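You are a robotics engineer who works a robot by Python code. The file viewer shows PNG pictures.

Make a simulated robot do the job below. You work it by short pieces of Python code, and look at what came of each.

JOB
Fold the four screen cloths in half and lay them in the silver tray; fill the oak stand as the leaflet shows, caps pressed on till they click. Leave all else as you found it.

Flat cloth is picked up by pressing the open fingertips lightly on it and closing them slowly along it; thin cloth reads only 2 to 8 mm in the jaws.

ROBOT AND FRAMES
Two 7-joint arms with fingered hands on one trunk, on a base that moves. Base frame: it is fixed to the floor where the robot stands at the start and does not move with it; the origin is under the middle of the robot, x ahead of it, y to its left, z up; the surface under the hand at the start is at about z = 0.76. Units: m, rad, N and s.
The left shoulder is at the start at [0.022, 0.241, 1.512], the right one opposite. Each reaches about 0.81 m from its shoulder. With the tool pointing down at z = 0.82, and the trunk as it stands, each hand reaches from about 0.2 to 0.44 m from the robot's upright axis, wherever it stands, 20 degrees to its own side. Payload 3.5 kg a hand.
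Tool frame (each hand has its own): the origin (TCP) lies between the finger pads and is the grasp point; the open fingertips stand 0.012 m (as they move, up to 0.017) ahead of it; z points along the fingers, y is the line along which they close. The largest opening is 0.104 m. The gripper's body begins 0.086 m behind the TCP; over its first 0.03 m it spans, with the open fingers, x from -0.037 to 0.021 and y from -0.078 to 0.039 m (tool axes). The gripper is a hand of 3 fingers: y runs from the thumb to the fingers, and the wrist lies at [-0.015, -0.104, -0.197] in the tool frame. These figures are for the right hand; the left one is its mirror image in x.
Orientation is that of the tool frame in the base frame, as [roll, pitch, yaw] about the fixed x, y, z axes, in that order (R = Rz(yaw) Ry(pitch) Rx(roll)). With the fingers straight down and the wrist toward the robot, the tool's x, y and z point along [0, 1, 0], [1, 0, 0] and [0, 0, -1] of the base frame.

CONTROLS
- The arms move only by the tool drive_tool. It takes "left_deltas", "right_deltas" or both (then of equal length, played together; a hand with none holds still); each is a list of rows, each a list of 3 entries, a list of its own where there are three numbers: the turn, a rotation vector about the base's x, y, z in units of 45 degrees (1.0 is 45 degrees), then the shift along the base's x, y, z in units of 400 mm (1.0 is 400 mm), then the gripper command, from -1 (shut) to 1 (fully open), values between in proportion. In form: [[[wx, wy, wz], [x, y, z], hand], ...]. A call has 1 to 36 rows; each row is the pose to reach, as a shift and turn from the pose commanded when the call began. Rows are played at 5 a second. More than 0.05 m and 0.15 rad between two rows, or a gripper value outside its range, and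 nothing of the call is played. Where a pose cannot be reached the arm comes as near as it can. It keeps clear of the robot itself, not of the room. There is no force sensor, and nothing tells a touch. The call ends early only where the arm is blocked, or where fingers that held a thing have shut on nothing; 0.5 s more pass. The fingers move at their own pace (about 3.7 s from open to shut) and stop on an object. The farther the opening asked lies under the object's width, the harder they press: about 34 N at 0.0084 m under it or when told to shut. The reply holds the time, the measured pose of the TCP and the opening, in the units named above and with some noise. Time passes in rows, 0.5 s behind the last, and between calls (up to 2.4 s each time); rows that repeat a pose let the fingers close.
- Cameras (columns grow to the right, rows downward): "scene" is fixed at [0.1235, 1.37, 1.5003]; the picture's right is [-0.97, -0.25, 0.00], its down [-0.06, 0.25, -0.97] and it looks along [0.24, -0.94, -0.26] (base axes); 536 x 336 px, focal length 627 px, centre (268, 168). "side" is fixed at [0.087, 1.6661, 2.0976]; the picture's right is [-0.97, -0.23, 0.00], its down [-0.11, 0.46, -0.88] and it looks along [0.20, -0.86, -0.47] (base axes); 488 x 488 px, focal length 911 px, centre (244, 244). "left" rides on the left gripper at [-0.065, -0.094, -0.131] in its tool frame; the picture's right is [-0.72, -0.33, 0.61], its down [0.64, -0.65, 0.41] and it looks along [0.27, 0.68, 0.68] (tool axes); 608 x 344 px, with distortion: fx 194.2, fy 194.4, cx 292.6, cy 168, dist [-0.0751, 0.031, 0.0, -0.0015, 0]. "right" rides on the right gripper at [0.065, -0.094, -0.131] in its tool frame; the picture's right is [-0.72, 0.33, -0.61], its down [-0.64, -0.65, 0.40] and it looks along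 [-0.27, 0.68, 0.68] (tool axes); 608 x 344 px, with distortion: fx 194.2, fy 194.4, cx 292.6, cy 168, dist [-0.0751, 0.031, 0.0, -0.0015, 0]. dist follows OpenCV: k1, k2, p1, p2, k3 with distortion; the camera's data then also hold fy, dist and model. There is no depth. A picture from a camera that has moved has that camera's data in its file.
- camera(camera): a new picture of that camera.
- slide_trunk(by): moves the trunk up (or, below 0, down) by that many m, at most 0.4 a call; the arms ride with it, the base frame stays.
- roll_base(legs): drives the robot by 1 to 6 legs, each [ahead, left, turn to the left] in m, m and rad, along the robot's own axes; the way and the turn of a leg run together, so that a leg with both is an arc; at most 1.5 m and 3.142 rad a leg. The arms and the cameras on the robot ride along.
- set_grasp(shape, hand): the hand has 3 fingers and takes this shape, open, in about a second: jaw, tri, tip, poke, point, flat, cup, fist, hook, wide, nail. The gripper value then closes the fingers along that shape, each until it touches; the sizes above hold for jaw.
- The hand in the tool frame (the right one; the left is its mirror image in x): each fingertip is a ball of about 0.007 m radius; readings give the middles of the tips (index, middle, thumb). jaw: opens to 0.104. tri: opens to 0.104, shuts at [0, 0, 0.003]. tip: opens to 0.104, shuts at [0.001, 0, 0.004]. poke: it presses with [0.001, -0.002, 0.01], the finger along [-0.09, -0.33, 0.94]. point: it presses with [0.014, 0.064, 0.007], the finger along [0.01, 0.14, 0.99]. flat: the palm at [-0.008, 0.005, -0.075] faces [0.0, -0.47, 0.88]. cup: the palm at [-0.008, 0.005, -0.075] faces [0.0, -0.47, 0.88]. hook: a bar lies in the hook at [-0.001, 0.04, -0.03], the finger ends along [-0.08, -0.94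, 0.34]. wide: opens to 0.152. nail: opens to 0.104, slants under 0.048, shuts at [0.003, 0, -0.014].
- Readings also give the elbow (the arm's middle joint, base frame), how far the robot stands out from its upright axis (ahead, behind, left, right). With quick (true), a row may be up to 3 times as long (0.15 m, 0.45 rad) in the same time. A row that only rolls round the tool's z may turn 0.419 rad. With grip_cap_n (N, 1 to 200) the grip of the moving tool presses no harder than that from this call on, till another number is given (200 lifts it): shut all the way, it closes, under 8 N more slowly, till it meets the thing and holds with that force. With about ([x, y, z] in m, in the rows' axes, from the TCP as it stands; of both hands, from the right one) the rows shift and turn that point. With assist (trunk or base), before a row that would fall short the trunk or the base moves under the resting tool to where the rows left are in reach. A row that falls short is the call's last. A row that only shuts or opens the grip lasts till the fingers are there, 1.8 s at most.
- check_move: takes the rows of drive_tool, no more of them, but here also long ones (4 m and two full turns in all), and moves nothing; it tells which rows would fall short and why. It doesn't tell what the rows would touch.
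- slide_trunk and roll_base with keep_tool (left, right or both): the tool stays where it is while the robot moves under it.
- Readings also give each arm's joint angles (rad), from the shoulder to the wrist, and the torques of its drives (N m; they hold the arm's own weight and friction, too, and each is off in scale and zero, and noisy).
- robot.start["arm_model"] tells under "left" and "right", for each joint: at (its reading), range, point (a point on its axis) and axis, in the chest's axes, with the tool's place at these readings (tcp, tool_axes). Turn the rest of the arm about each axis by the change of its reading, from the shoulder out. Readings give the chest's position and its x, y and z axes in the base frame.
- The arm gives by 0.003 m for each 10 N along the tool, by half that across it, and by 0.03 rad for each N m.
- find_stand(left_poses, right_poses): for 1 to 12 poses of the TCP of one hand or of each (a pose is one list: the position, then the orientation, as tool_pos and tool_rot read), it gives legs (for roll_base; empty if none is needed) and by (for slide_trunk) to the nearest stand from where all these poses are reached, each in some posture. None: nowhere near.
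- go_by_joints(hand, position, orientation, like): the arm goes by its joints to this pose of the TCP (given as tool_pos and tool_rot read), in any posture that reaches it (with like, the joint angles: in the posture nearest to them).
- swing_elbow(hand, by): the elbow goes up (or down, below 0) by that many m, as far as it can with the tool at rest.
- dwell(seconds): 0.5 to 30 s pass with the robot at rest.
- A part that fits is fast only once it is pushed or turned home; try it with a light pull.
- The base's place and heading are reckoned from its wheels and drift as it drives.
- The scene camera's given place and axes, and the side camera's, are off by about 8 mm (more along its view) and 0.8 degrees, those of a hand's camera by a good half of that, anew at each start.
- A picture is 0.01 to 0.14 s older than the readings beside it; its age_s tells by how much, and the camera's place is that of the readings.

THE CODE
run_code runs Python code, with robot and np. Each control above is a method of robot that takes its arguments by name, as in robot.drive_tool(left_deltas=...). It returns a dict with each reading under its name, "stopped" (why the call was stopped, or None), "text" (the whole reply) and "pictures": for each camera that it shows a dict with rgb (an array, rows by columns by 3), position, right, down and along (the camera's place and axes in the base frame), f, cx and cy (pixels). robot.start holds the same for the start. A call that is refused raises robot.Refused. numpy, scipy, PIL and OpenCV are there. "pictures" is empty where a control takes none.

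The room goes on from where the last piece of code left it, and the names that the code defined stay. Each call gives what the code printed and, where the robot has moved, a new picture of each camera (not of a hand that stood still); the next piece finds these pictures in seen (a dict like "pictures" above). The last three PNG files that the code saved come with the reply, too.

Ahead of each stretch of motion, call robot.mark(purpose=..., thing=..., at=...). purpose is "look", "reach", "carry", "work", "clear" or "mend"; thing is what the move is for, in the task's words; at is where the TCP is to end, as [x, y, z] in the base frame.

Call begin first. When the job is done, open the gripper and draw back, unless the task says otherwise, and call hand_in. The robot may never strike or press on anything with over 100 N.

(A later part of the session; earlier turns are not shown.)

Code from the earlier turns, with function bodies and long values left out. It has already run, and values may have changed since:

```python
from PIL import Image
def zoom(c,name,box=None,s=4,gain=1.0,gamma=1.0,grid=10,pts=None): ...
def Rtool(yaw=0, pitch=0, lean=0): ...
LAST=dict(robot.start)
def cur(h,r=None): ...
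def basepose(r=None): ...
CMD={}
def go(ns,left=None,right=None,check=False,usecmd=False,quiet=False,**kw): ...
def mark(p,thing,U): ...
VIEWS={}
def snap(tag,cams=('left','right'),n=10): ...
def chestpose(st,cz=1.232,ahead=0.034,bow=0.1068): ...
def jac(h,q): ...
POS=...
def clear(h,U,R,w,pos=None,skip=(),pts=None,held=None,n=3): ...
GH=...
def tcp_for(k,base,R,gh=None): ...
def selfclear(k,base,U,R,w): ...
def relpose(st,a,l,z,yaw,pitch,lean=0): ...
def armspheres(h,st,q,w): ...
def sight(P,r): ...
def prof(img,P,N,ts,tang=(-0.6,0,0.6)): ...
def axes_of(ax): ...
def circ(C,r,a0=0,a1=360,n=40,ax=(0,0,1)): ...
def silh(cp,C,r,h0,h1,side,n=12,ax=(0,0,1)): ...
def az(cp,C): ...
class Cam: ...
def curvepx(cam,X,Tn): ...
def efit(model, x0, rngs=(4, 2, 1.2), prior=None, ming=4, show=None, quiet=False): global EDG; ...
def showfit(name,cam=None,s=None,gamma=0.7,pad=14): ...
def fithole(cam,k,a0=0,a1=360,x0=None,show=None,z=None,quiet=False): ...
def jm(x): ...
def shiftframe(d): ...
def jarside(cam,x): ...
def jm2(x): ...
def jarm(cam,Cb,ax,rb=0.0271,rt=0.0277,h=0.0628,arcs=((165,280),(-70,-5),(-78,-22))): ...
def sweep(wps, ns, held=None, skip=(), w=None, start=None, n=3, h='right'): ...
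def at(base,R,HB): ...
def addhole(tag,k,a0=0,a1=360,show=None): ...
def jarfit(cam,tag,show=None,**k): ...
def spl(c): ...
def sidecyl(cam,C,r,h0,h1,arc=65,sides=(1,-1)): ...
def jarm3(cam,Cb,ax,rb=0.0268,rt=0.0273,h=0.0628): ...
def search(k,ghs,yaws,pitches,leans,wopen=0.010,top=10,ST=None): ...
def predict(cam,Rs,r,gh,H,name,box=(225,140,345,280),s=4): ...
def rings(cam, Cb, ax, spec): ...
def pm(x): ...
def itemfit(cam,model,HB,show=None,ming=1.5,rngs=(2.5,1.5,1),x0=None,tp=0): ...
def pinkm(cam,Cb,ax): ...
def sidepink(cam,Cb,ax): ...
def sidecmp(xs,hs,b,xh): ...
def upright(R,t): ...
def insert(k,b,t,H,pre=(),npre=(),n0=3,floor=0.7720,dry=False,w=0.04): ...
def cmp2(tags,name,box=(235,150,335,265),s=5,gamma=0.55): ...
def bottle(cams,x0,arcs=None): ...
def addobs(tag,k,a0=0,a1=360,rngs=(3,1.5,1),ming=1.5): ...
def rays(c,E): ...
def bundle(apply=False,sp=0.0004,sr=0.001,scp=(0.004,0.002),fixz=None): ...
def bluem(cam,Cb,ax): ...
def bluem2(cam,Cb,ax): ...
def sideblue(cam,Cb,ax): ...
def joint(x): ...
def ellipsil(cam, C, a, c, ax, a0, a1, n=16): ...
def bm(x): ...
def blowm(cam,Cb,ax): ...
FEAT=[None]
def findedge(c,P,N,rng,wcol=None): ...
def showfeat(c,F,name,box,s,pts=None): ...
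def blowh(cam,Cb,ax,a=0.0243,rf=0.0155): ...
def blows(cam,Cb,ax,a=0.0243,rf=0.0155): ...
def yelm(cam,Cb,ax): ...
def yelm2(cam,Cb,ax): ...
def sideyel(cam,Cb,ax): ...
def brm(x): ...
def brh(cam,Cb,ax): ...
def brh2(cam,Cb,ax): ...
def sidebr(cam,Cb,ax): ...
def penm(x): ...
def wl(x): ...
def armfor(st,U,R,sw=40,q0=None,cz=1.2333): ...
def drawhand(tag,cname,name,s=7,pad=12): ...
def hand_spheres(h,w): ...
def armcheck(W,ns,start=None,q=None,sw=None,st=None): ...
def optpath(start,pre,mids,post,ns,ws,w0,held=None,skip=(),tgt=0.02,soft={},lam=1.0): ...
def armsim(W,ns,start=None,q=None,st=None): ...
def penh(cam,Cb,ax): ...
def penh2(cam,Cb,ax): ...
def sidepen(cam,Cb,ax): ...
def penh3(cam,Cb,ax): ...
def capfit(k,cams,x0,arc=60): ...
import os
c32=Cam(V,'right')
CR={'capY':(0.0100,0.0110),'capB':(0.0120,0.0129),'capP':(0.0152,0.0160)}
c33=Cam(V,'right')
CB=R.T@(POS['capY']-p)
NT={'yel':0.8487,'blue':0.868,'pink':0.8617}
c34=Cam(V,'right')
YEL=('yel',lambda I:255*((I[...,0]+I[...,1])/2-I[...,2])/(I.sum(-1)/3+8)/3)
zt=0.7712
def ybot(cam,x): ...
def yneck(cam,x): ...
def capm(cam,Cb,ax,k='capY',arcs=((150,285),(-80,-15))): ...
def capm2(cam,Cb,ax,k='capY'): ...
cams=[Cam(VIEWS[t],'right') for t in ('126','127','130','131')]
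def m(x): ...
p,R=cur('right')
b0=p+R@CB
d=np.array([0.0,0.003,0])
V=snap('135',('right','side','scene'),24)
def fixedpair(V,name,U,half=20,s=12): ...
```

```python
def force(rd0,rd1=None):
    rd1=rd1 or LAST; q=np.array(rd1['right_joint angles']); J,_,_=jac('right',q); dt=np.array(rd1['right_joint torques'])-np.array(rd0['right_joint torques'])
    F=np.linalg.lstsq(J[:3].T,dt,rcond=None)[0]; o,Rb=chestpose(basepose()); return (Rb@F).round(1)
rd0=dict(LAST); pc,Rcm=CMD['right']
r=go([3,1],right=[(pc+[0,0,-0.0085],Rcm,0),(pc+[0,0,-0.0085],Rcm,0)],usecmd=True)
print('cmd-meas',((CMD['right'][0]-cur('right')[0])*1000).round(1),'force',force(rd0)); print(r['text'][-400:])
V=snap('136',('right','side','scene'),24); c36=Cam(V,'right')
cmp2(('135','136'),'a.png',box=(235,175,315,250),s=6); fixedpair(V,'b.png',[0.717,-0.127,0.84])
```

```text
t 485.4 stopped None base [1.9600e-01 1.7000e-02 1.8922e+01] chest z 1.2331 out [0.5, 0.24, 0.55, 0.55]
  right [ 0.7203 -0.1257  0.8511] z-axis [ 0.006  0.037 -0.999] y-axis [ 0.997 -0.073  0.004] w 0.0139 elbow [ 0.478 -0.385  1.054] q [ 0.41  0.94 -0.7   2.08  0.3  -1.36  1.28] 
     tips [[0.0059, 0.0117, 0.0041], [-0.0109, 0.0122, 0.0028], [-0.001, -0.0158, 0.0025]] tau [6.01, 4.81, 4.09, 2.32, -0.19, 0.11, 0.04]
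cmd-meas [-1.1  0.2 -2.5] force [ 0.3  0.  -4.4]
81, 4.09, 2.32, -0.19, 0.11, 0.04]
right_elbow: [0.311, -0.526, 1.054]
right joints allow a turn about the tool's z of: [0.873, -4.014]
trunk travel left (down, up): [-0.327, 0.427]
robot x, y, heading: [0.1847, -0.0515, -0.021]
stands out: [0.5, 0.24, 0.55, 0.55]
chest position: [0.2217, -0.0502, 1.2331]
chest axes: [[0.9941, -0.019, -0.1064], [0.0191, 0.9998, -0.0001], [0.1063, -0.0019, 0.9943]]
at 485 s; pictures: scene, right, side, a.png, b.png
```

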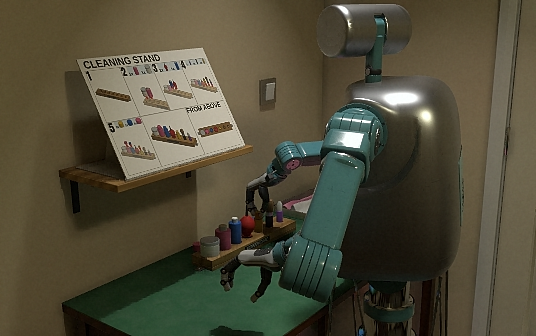

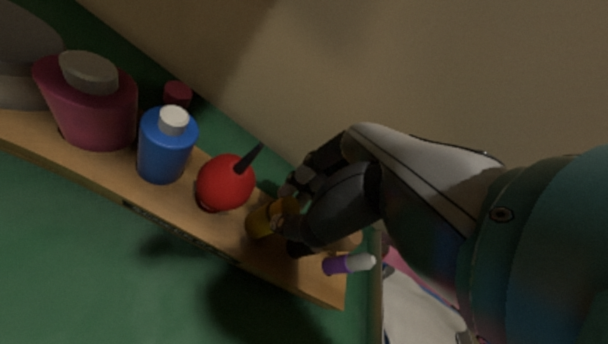

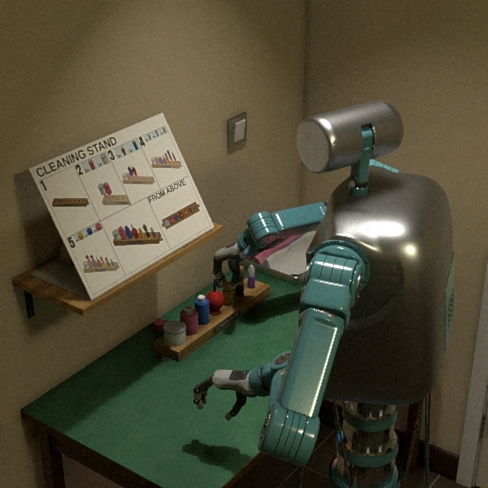

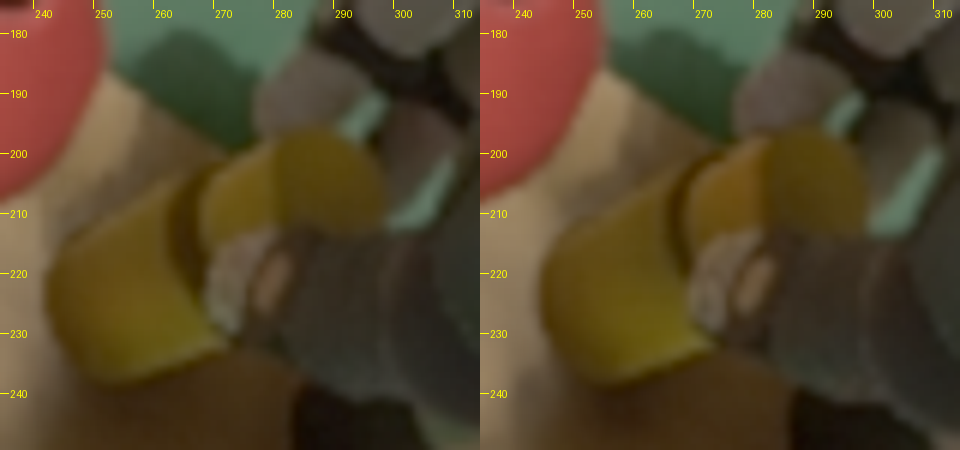

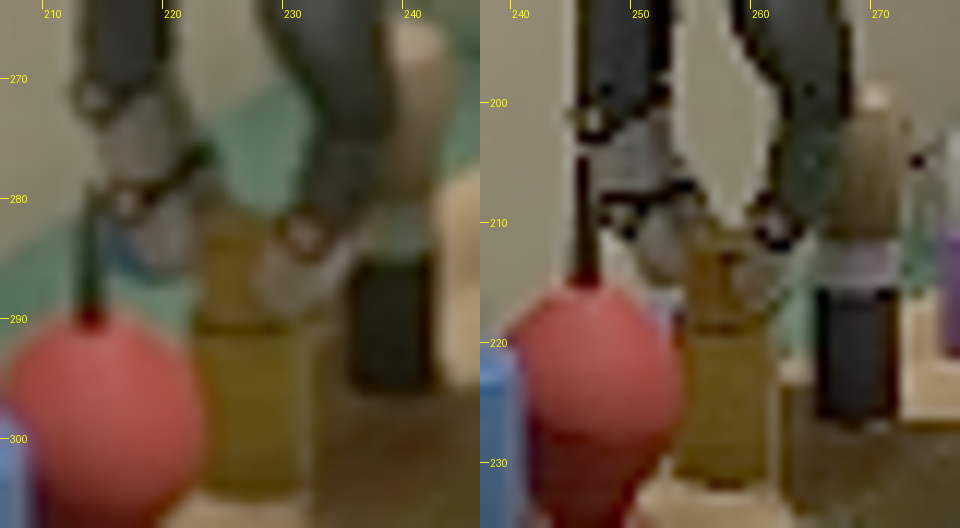

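```python
pc,Rcm=CMD['right']
r=go([3,1],right=[(pc+[0,0,-0.0045],Rcm,0),(pc+[0,0,-0.0045],Rcm,0)],usecmd=True,grip_cap_n=25)
print('cmd-meas',((CMD['right'][0]-cur('right')[0])*1000).round(1),'force',force(rd0))
V=snap('137',('right','side','scene'),24); c37=Cam(V,'right')
cmp2(('136','137'),'a.png',box=(235,175,315,250),s=6); fixedpair(V,'b.png',[0.717,-0.127,0.84])
```

```text
t 486.4 stopped None base [1.9600e-01 1.7000e-02 1.8922e+01] chest z 1.2331 out [0.5, 0.24, 0.56, 0.55]
  right [ 0.7196 -0.1255  0.8489] z-axis [ 0.008  0.034 -0.999] y-axis [ 0.997 -0.075  0.006] w 0.0109 elbow [ 0.478 -0.385  1.053] q [ 0.41  0.94 -0.7   2.08  0.28 -1.36  1.28] 
     tips [[0.0124, 0.0041, 0.0011], [-0.0104, 0.0126, 0.0036], [-0.001, -0.0126, 0.002]] tau [4.98, 4.46, 2.85, 1.13, 0.03, 0.13, 0.07]
cmd-meas [-0.4 -0.1 -4.8] force [ 2.3  0.8 -9.7]
at 486 s; pictures: scene, right, side, a.png, b.png
```

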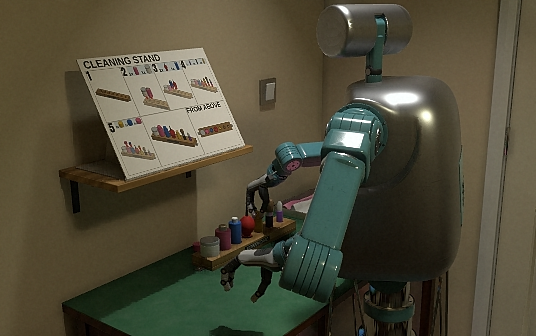

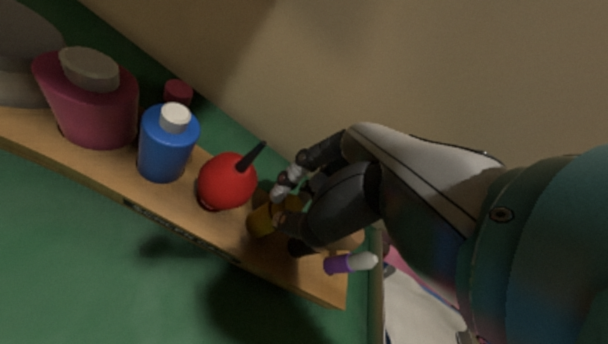

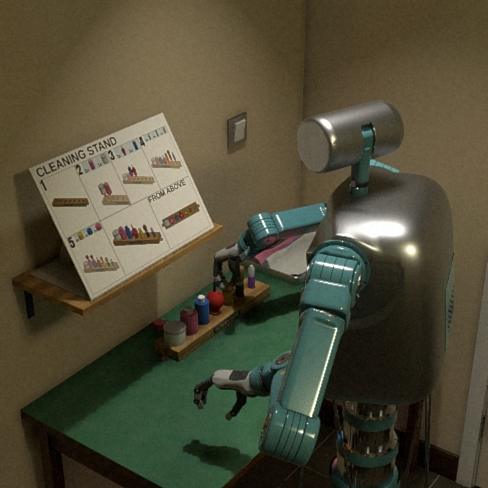

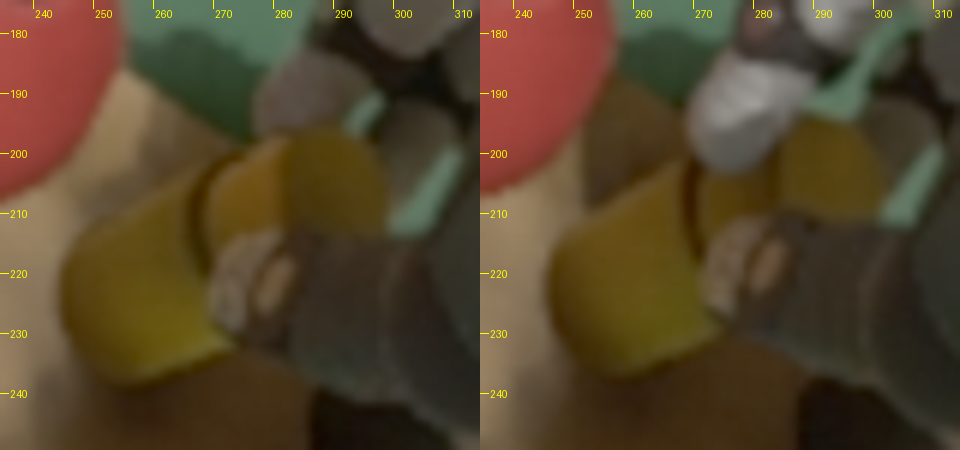

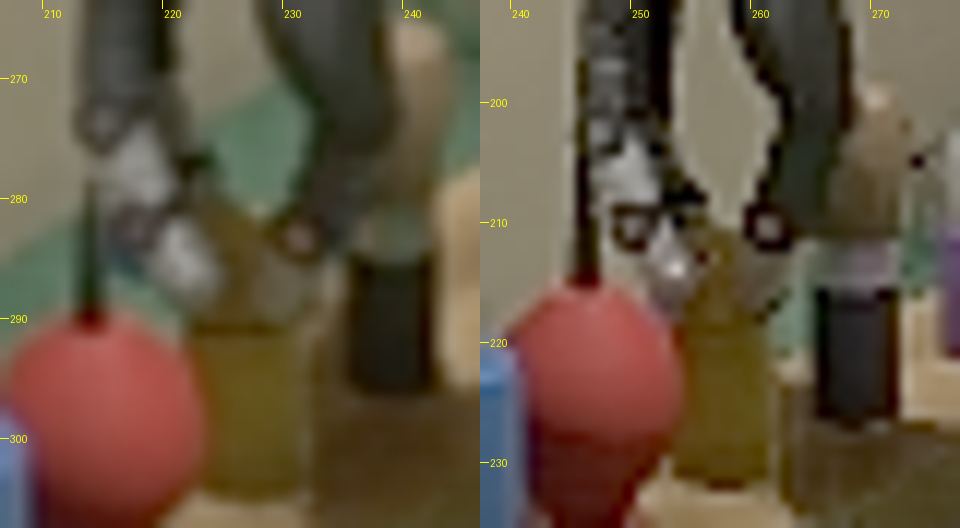

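```python
p,R=cur('right')
mark('work','light pull on the yellow cap',p+[0,0,0.009])
r=go([3],right=[(p+[0,0,0.0095],Rcm,0)],grip_cap_n=12)
print('cmd-meas',((CMD['right'][0]-cur('right')[0])*1000).round(1),'force',force(rd0))
V=snap('138',('right','side','scene'),24); c38=Cam(V,'right')
cmp2(('137','138'),'a.png',box=(235,175,315,250),s=6); fixedpair(V,'b.png',[0.717,-0.127,0.84])
```

```text
t 487.7 stopped None base [1.9600e-01 1.7000e-02 1.8922e+01] chest z 1.2337 out [0.5, 0.24, 0.55, 0.55]
  right [ 0.7196 -0.1257  0.854 ] z-axis [-0.001  0.038 -0.999] y-axis [ 0.998 -0.067 -0.004] w 0.0127 elbow [ 0.481 -0.388  1.059] q [ 0.43  0.96 -0.72  2.09  0.32 -1.36  1.29] 
     tips [[0.0058, 0.0085, 0.0035], [-0.0104, 0.0126, 0.0036], [0.0029, -0.0149, 0.0028]] tau [8.63, 5.18, 5.74, 3.61, -0.6, 0.18, 0.08]
cmd-meas [0.  0.2 4.4] force [-0.  -0.   1.9]
at 488 s; pictures: scene, right, side, a.png, b.png
```

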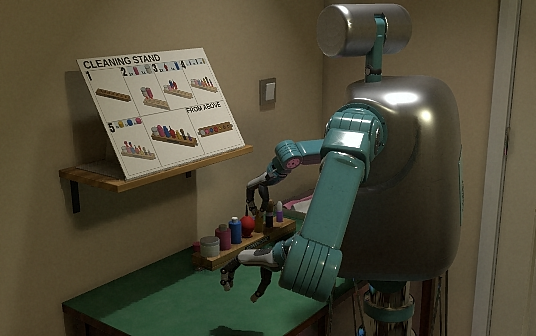

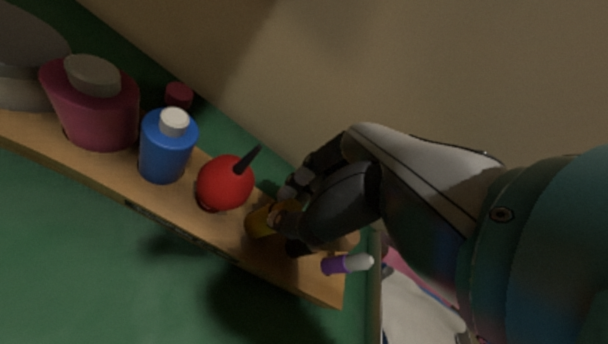

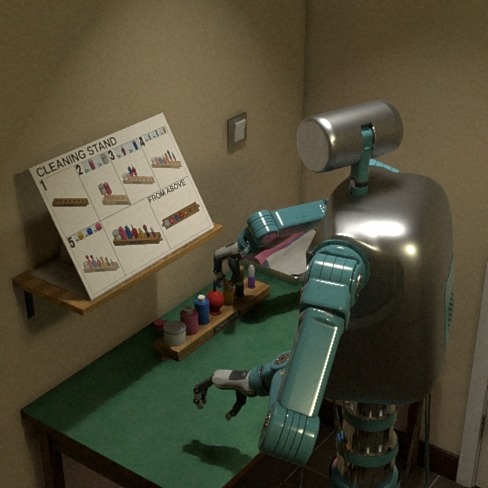

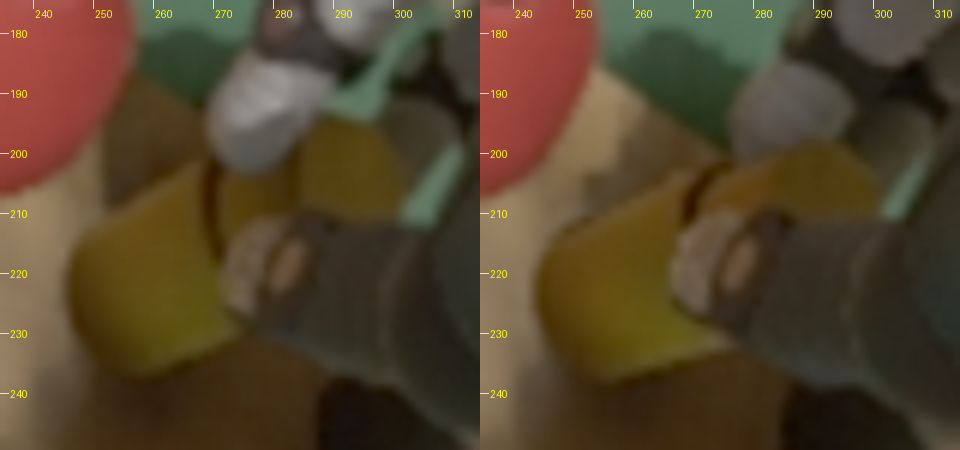

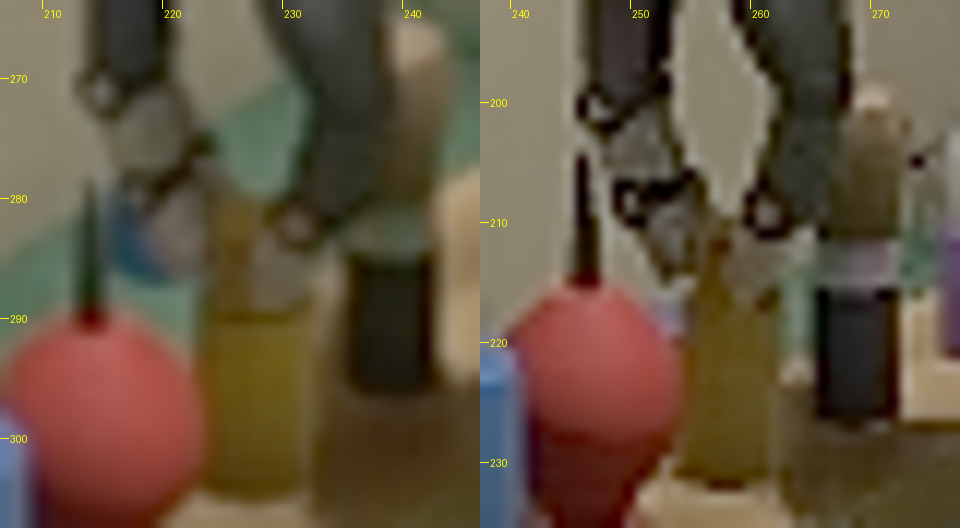

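```python
CMD['right']=cur('right'); p,R=cur('right')
r=go([2],right=[(p+[0,0,0.005],R,0)])
print('force',force(rd0))
V=snap('139',('right','side','scene'),24); c39=Cam(V,'right')
cmp2(('138','139'),'a.png',box=(235,175,315,250),s=6)
def fixedseq(tags,nm,name,U,half=14,s=10,up=8):
    ims=[]
    for t in tags:
        cam=Cam(VIEWS[t],nm); u,v=cam.pj(U)[0].round().astype(int); zoom(cam.raw,'t.png',(u-half,v-half-up,u+half,v+half+6),s,gamma=0.55,grid=5); ims.append(Image.open('t.png').copy())
    im=Image.new('RGB',(sum(a.width for a in ims),ims[0].height)); x=0
    for a in ims: im.paste(a,(x,0)); x+=a.width
    os.remove('t.png'); im.save(name)
fixedseq(('134','136','137','138','139'),'side','b.png',[0.717,-0.127,0.838]); fixedseq(('134','136','137','138','139'),'scene','c.png',[0.717,-0.127,0.838])
```

```text
t 488.4 stopped None base [1.9600e-01 1.7000e-02 1.8922e+01] chest z 1.2338 out [0.5, 0.24, 0.55, 0.55]
  right [ 0.7195 -0.1254  0.8586] z-axis [-0.001  0.038 -0.999] y-axis [ 0.998 -0.067 -0.004] w 0.0133 elbow [ 0.482 -0.387  1.061] q [ 0.44  0.96 -0.71  2.1   0.32 -1.37  1.29] 
     tips [[0.0064, 0.0111, 0.0028], [-0.011, 0.0146, 0.0039], [0.0014, -0.0152, 0.0026]] tau [8.6, 5.9, 5.96, 3.66, -0.45, 0.19, 0.02]
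force [-1.1 -1.4  3.4]
at 488 s; pictures: scene, right, side, a.png, b.png, c.png
```

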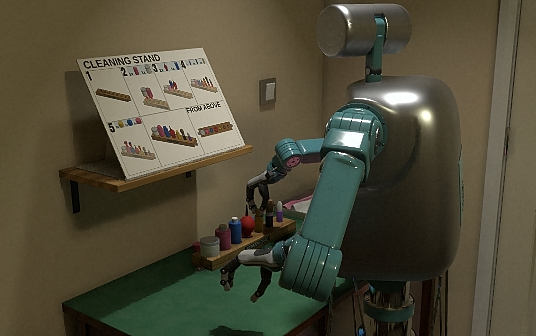

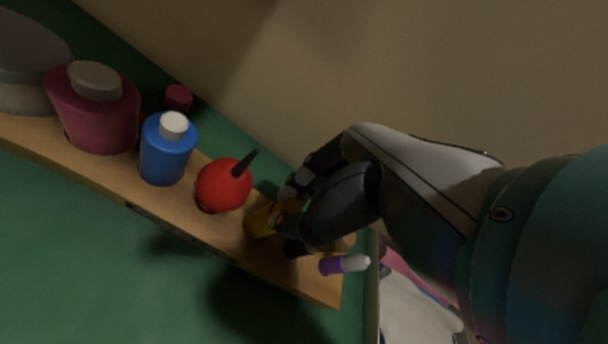

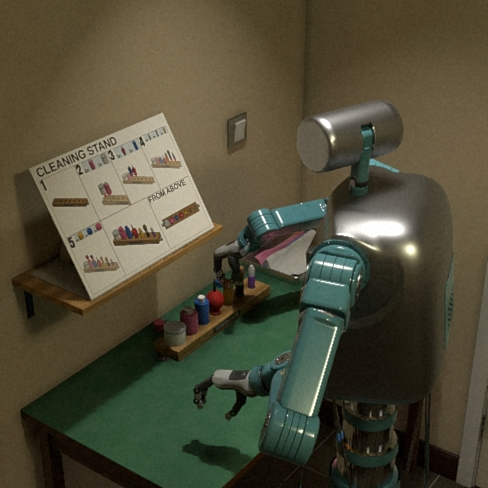

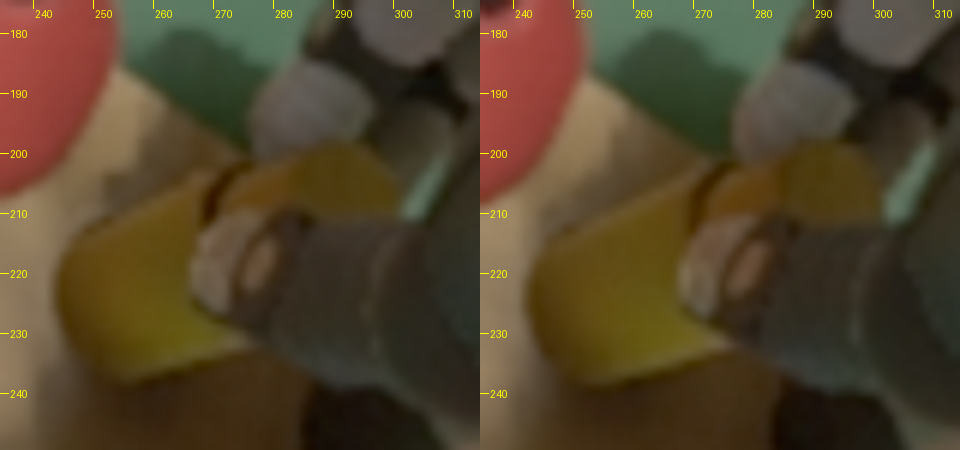

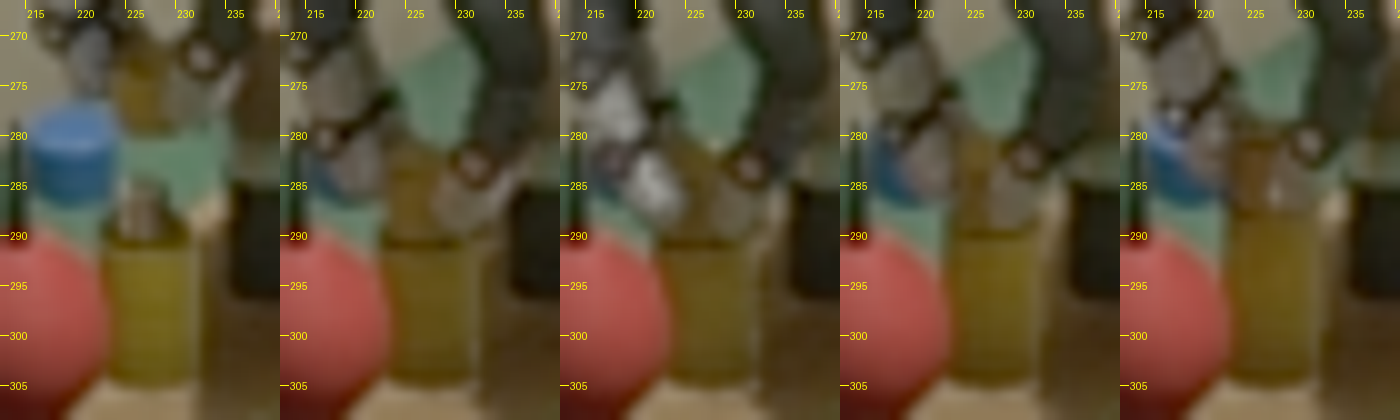

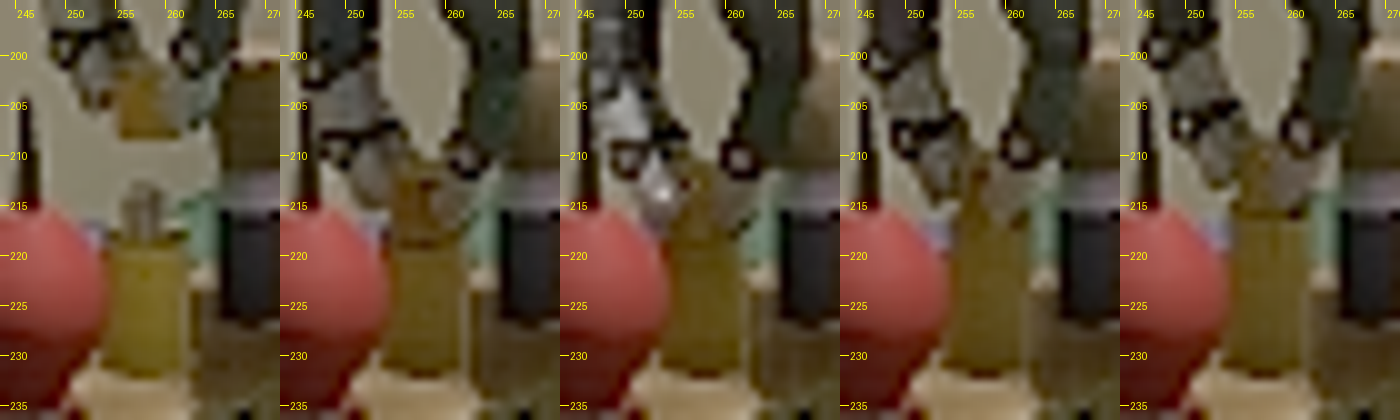

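```python
POS['capY']=POS['yel']+[0,0,0.0658]
best=[]
for yaw in range(-84,-66,2):
    for lean in range(11,22,1):
        R=Rtool(yaw,0,lean); U=tcp_for('capB',POS['capB'],R,0.0125); c=clear('right',U,R,0.038,skip=('capB','table'),n=5)
        best.append((min(d+(6 if (k=='brush' and p_=='wrist') else 0) for d,k,p_ in c),yaw,lean,c[:4]))
for b in sorted(best,reverse=True)[:6]: print(b)
```

```text
(13, -74, 15, [(8, 'brush', 'wrist'), (13, 'wall', 'finger'), (33, 'pen', 'wrist'), (45, 'stand', 'thumb')])
(13, -76, 16, [(7, 'brush', 'wrist'), (13, 'wall', 'cam'), (33, 'pen', 'wrist'), (46, 'stand', 'thumb')])
(11, -72, 15, [(7, 'brush', 'wrist'), (11, 'wall', 'finger'), (31, 'pen', 'wrist'), (44, 'stand', 'thumb')])
(11, -74, 16, [(5, 'brush', 'wrist'), (13, 'wall', 'finger'), (31, 'pen', 'wrist'), (44, 'stand', 'thumb')])
(11, -74, 14, [(10, 'brush', 'wrist'), (11, 'wall', 'cam'), (35, 'pen', 'wrist'), (46, 'stand', 'thumb')])
(11, -78, 17, [(5, 'brush', 'wrist'), (12, 'wall', 'cam'), (33, 'pen', 'wrist'), (44, 'capY', 'wrist')])
at 488 s; pictures: none, as the robot has not moved
```

```python
drawhand('132','scene','a.png',s=9); drawhand('134','scene','b.png',s=9); drawhand('128','scene','c.png',s=9)
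```

```text
at 488 s; pictures: a.png, b.png, c.png
```

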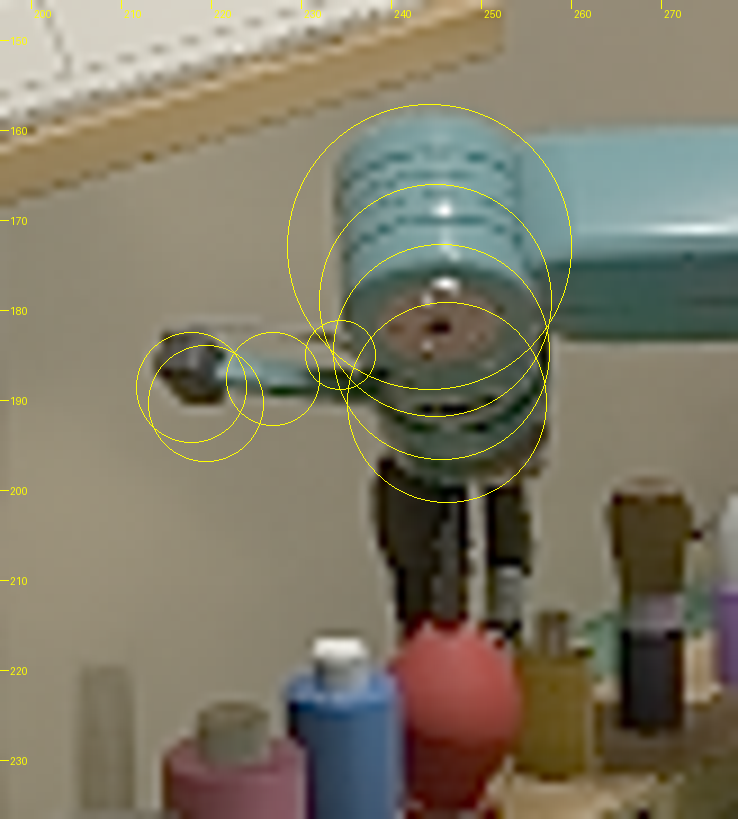

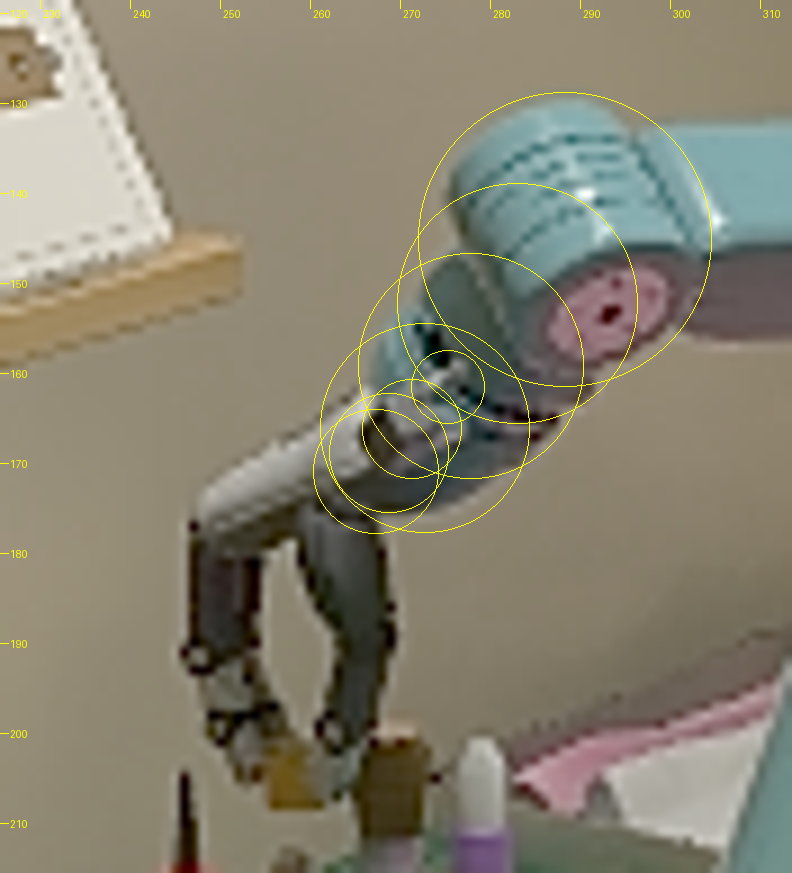

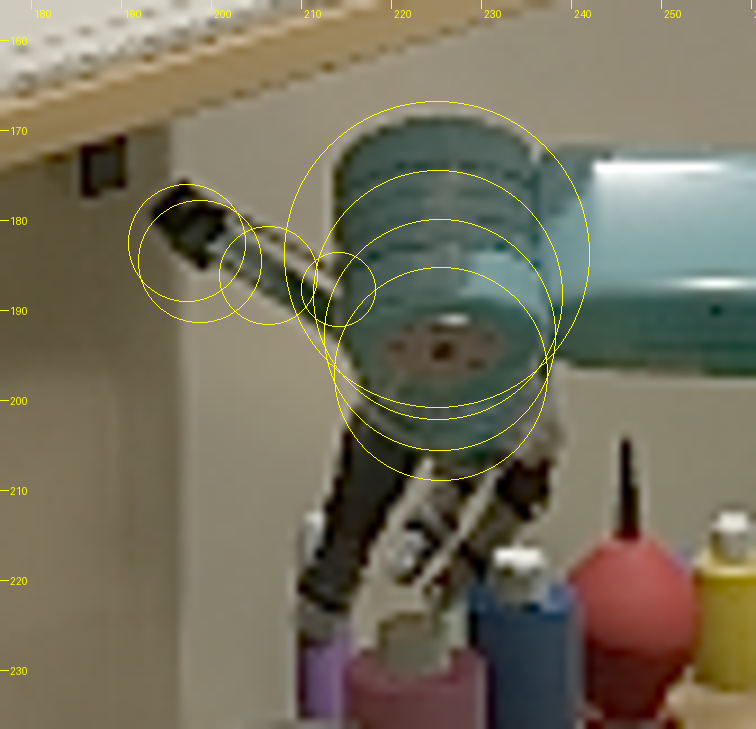

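```python
Rc=Rtool(-75,0,13.5); GH['capB']=0.0125; Ug=tcp_for('capB',POS['capB'],Rc); print(Ug,clear('right',Ug,Rc,0.039,skip=('capB',),n=5))
p,R=cur('right'); ps=p+[0,0,-0.008]
nsP=[2,4,5,3]
Wp=optpath((ps,R),[(ps+[0.002,0,0.024],R,0.038)],[(0.775,-0.165,0.885,-33,6)],[(Ug+[-0.008,0.002,0.052],Rtool(-70,0,13),0.040),(Ug+[-0.001,0,0.014],Rc,0.040)],nsP,[0.04],0.038,soft={'capY':0.008,'yel':0.008,'wall':0.014,'capB':0.006,'brush':0.018},tgt=0.02)
armsim(Wp,nsP,start=(ps,R))
```

```text
[ 0.82668479 -0.23511069  0.77637019] [(3, 'table', 'tip'), (8, 'wall', 'cam'), (12, 'brush', 'wrist'), (37, 'pen', 'wrist'), (46, 'stand', 'thumb')]
[(0.774, -0.166, 0.883, -32, 7)]
dp 0.024 dw 0.16 [(7, 'capY', 'tip', 1), (9, 'wall', 'cam', 14), (10, 'capB', 'tip', 14), (13, 'yel', 'tip', 1), (17, 'table', 'tip', 14), (18, 'brush', 'wrist', 14), (29, 'blow', 'tip', 1)]
armsim [(0.057, 'brush', 14), (0.071, 'blow', 14), (0.08, 'wall', 14)] sw [67, 67, 66, 64, 62, 60, 58, 57, 55, 53, 52, 51, 50, 49] q [ 0.57  0.6  -0.55  1.36  0.05 -1.58  2.03] elbow [ 0.506 -0.299  1.012]
at 488 s; pictures: none, as the robot has not moved
```

```python
nsP=[2,5,5,3]
Wp=optpath((ps,R),[(ps+[0.002,0,0.026],R,0.038)],[(0.775,-0.165,0.885,-36,7)],[(Ug+[-0.008,0.002,0.052],Rtool(-71,0,13),0.040),(Ug+[-0.001,0,0.014],Rc,0.040)],nsP,[0.04],0.038,soft={'capY':0.010,'yel':0.010,'wall':0.014,'capB':0.006,'brush':0.018},tgt=0.02)
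mark('clear','capped yellow bottle',Wp[0][0])
r=go([2,1],right=[(ps,R,0.0),(ps,R,0.038)])
mark('reach','blue cap',Ug)
r=go(nsP,right=Wp,usecmd=True)
V=snap('140',('right','side','scene'),16); c40=Cam(V,'right')
x=efit(lambda x:rings(c40,[x[0],x[1],0.76],(0,0,1),[('c',0.0192,x[2],40,340),('c',0,0.0129,-80,-30)]),[*POS['capB'][:2],0.0123],rngs=(3,1.5,1),ming=1.5); showfit('a.png',pad=35,gamma=0.5)
zoom(V['scene'],'b.png',(195,155,305,255),9,gamma=0.55)
```

```text
[(0.774, -0.168, 0.88, -36, 7)]
dp 0.023 dw 0.15 [(7, 'capY', 'tip', 1), (9, 'wall', 'cam', 15), (10, 'capB', 'tip', 15), (14, 'yel', 'tip', 1), (17, 'table', 'tip', 15), (18, 'brush', 'wrist', 15), (29, 'blow', 'tip', 1)]
t 490.2 stopped None base [1.9600e-01 1.7000e-02 1.8922e+01] chest z 1.2338 out [0.51, 0.24, 0.55, 0.55]
  right [ 0.7198 -0.1256  0.8503] z-axis [-0.001  0.038 -0.999] y-axis [ 0.998 -0.067 -0.004] w 0.0378 elbow [ 0.48  -0.387  1.058] q [ 0.42  0.95 -0.72  2.08  0.31 -1.35  1.29] 
     tips [[0.0062, 0.0259, 0.0038], [-0.0108, 0.0252, 0.0035], [-0.0002, -0.0273, 0.0032]] tau [8.21, 5.68, 5.76, 3.61, -0.5, 0.25, 0.08]
Traceback (most recent call last):
  File "code304", line 6, in <module>
    r=go(nsP,right=Wp,usecmd=True)
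  File "code10", line 33, in go
    assert dp<0.0495 and dw<0.149,(h,dp,dw)
           ^^^^^^^^^^^^^^^^^^^^^^
AssertionError: ('right', np.float64(0.023047120174530204), np.float64(0.15193271421810475))
at 490 s; pictures: scene, right, side
```

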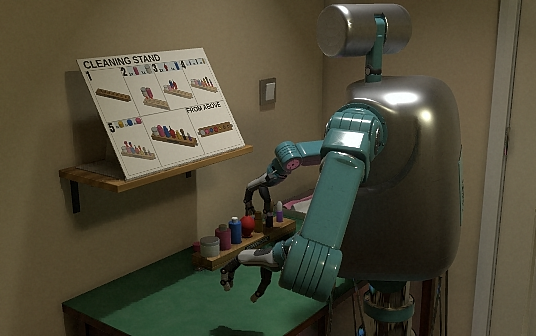

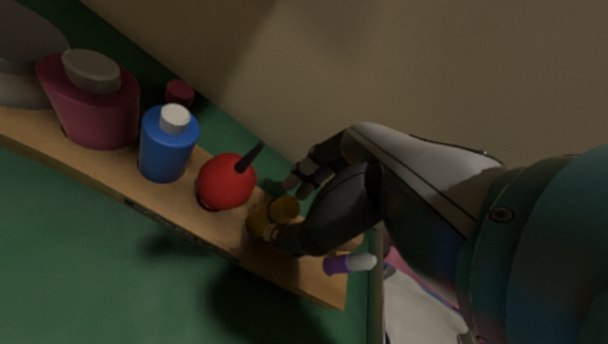

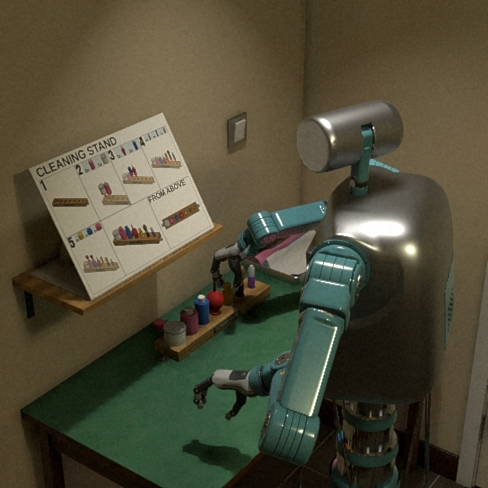

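```python
V=snap('139b',('right',),24); cy=Cam(V,'right')
x=efit(lambda x:rings(cy,[x[0],x[1],0.7707],(0,0,1),[('s',0.014,0.026,0.06,-1),('c',0.0654,0.0136,-80,10),('c',x[2],0.0105,30,330),('s',0.011,0.068,0.082,-1)]),[0.717,-0.127,0.085],rngs=(2.5,1.5,1),ming=1,show='c.png')
nsP=[2,6,5,3]
sweep(Wp,nsP,start=CMD['right'],n=6)
r=go(nsP,right=Wp,usecmd=True)
V=snap('140',('right','side','scene'),16); c40=Cam(V,'right')
x=efit(lambda x:rings(c40,[x[0],x[1],0.76],(0,0,1),[('c',0.0192,x[2],40,340),('c',0,0.0129,-80,-30)]),[*POS['capB'][:2],0.0123],rngs=(3,1.5,1),ming=1.5); showfit('a.png',pad=35,gamma=0.5)
zoom(V['scene'],'b.png',(195,155,305,255),9,gamma=0.55)
```

```text
fit [ 0.7172 -0.1258  0.0853] | n,mean,sd [(10, -0.4, 0.29), (11, -0.03, 0.42), (32, 0.23, 0.36), (10, 0.03, 0.07)]
dp 0.023 dw 0.15 [(7, 'capY', 'tip', 1), (9, 'wall', 'cam', 16), (10, 'capB', 'tip', 16), (14, 'yel', 'tip', 1), (17, 'table', 'tip', 16), (18, 'brush', 'wrist', 16)]
t 493.7 stopped None base [1.9600e-01 1.7000e-02 1.8922e+01] chest z 1.2331 out [0.57, 0.24, 0.55, 0.51]
  right [ 0.8255 -0.2346  0.7902] z-axis [ 0.224  0.059 -0.973] y-axis [ 0.263 -0.965  0.002] w 0.0397 elbow [ 0.506 -0.301  1.012] q [ 0.55  0.62 -0.55  1.38  0.05 -1.59  2.04] 
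     tips [[0.0067, 0.0263, 0.0041], [-0.0111, 0.0267, 0.0041], [0.0005, -0.0283, 0.0037]] tau [11.21, 4.93, 4.24, 4.26, -0.67, 0.0, 0.1]
fit [ 0.826  -0.234   0.0124] | n,mean,sd [(35, 0.0, 0.62), (4, -0.71, 0.36)]
at 494 s; pictures: scene, right, side, c.png, a.png, b.png
```

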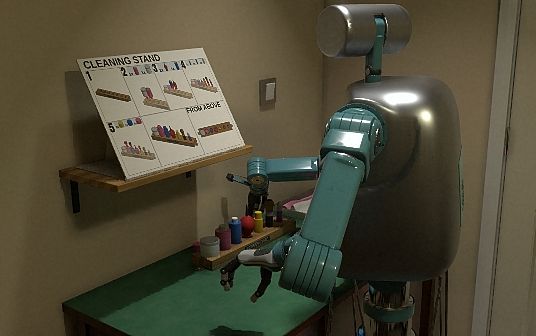

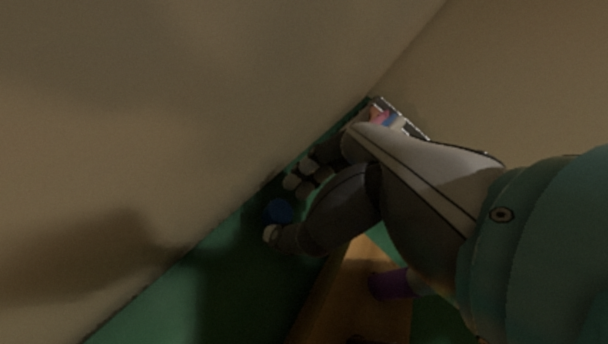

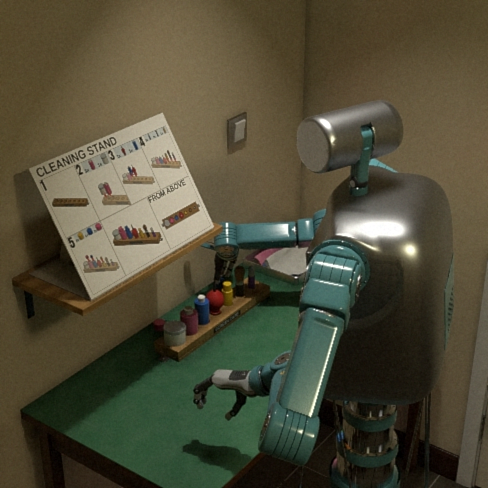

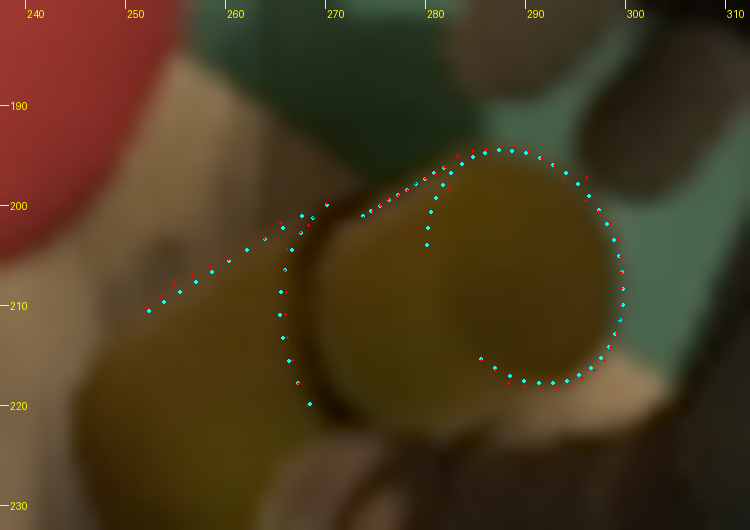

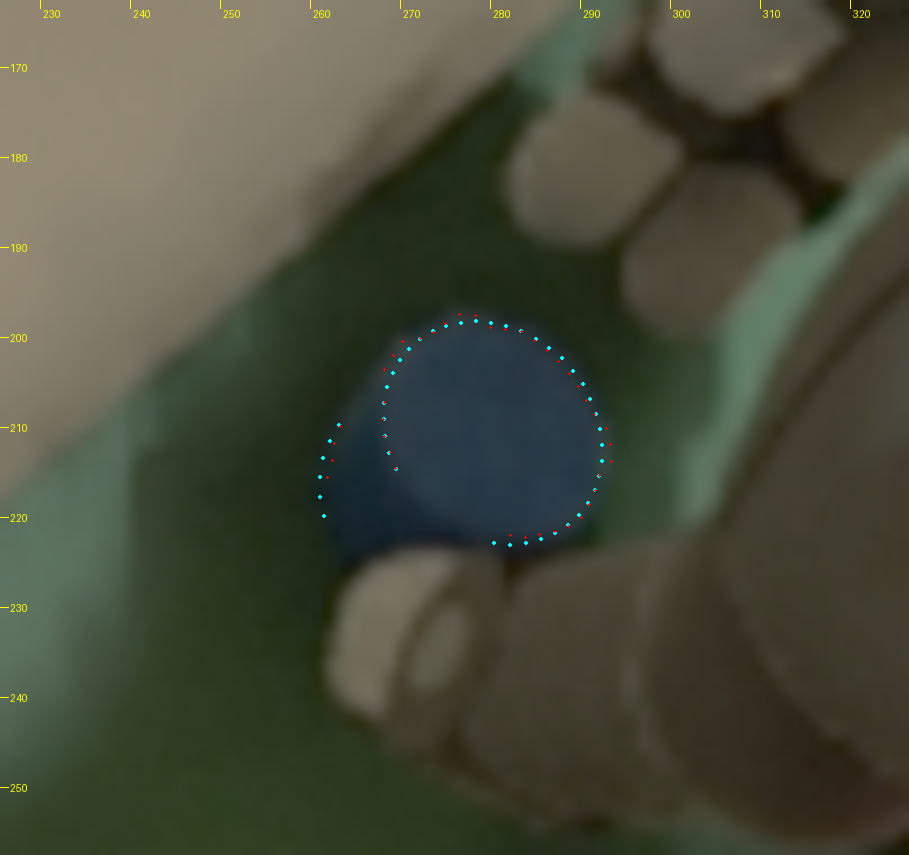

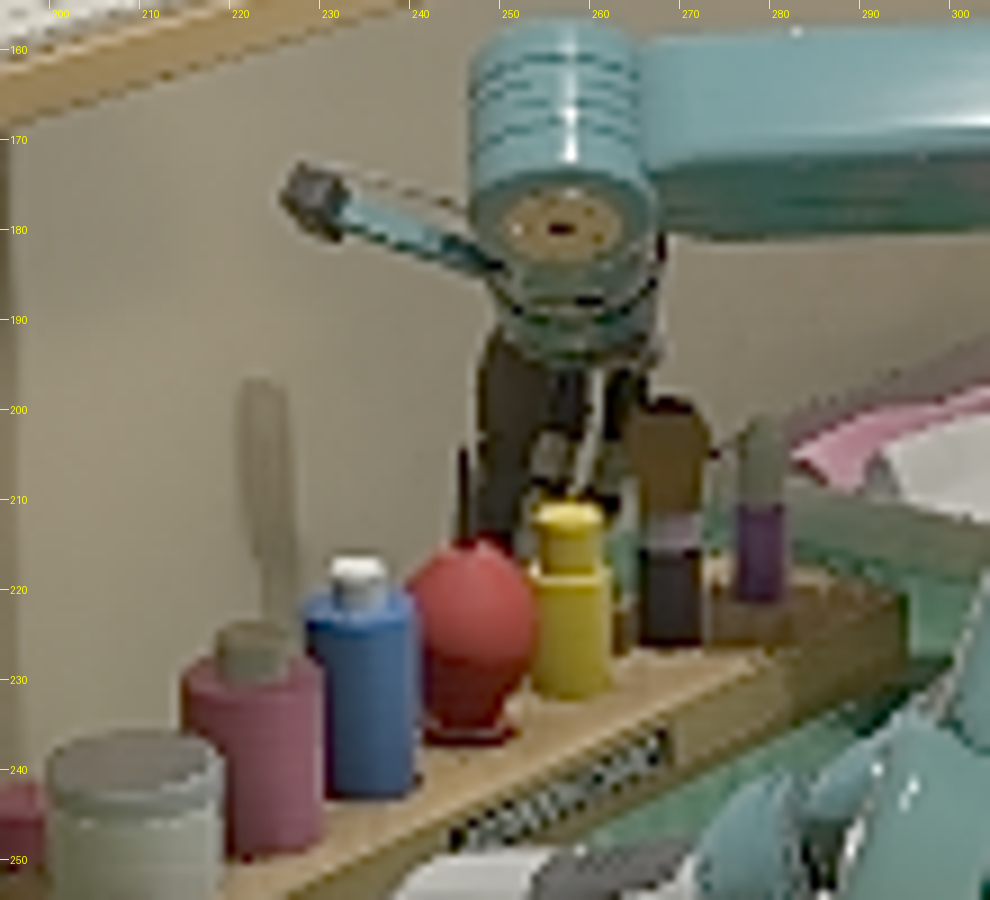

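```python
POS['capB'][:2]=(0.8256,-0.2341); Ug=tcp_for('capB',POS['capB'],Rc)
r=go([2,1],right=[(Ug,Rc,0.037),(Ug,Rc,0.0)],grip_cap_n=15)
V=snap('141',('right',),30); c41=Cam(V,'right')
zoom(V['right'],'a.png',(245,165,325,250),11,gamma=0.5,pts=c41.pj(np.vstack([circ(POS['capB']+[0,0,0.0192],0.0124,n=30)[0],circ(POS['capB'],0.0127,n=30)[0]])))
p,R=cur('right'); CB=R.T@(POS['capB']-p); Rc2=Rtool(8,0,13.5)
nsP=[3,5,5,3]
Wp=optpath((p,R),[(p+[-0.002,0.0,0.04],Rtool(-72,0,13.5),0.018)],[(0.79,-0.17,0.885,-42,13.5),(0.755,-0.07,0.905,-10,13.5)],[(at((0.7175,-0.018,NT['blue']+0.014),Rc2,CB),Rc2,0.018)],nsP,[0.018,0.018],0.018,held=('capB',CB),soft={'wall':0.014,'table':0.008,'blue':0.014},tgt=0.022)
armsim(Wp,nsP)
```

```text
t 496.1 stopped None base [1.9600e-01 1.7000e-02 1.8922e+01] chest z 1.2331 out [0.57, 0.24, 0.55, 0.5]
  right [ 0.827  -0.2362  0.7763] z-axis [ 0.225  0.057 -0.973] y-axis [ 0.254 -0.967  0.002] w 0.018 elbow [ 0.506 -0.294  1.009] q [ 0.56  0.6  -0.55  1.32  0.04 -1.54  2.05] 
     tips [[0.0063, 0.0147, 0.0036], [-0.0108, 0.0152, 0.003], [0.0, -0.0178, 0.0035]] tau [11.18, 4.59, 4.31, 4.08, -0.61, -0.03, 0.07]
[(0.806, -0.134, 0.862, -46, 12), (0.771, -0.042, 0.879, -11, 10)]
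dp 0.028 dw 0.14 [(8, 'table', 'held', 1), (8, 'wall', 'cam', 1), (9, 'blue', 'held', 15), (16, 'brush', 'wrist', 1), (17, 'shelf', 'cam', 15), (21, 'blow', 'thumb', 11), (21, 'brk1', 'cam', 13)]
armsim [(0.028, 'shelf', 13), (0.042, 'brk1', 12), (0.051, 'brush', 1)] sw [49, 50, 51, 51, 52, 52, 52, 52, 53, 53, 54, 55, 56, 57, 59, 60] q [ 0.61  0.8  -0.77  2.06  0.45 -1.3   1.19] elbow [ 0.511 -0.344  1.045]
at 496 s; pictures: scene, right, side, a.png
```

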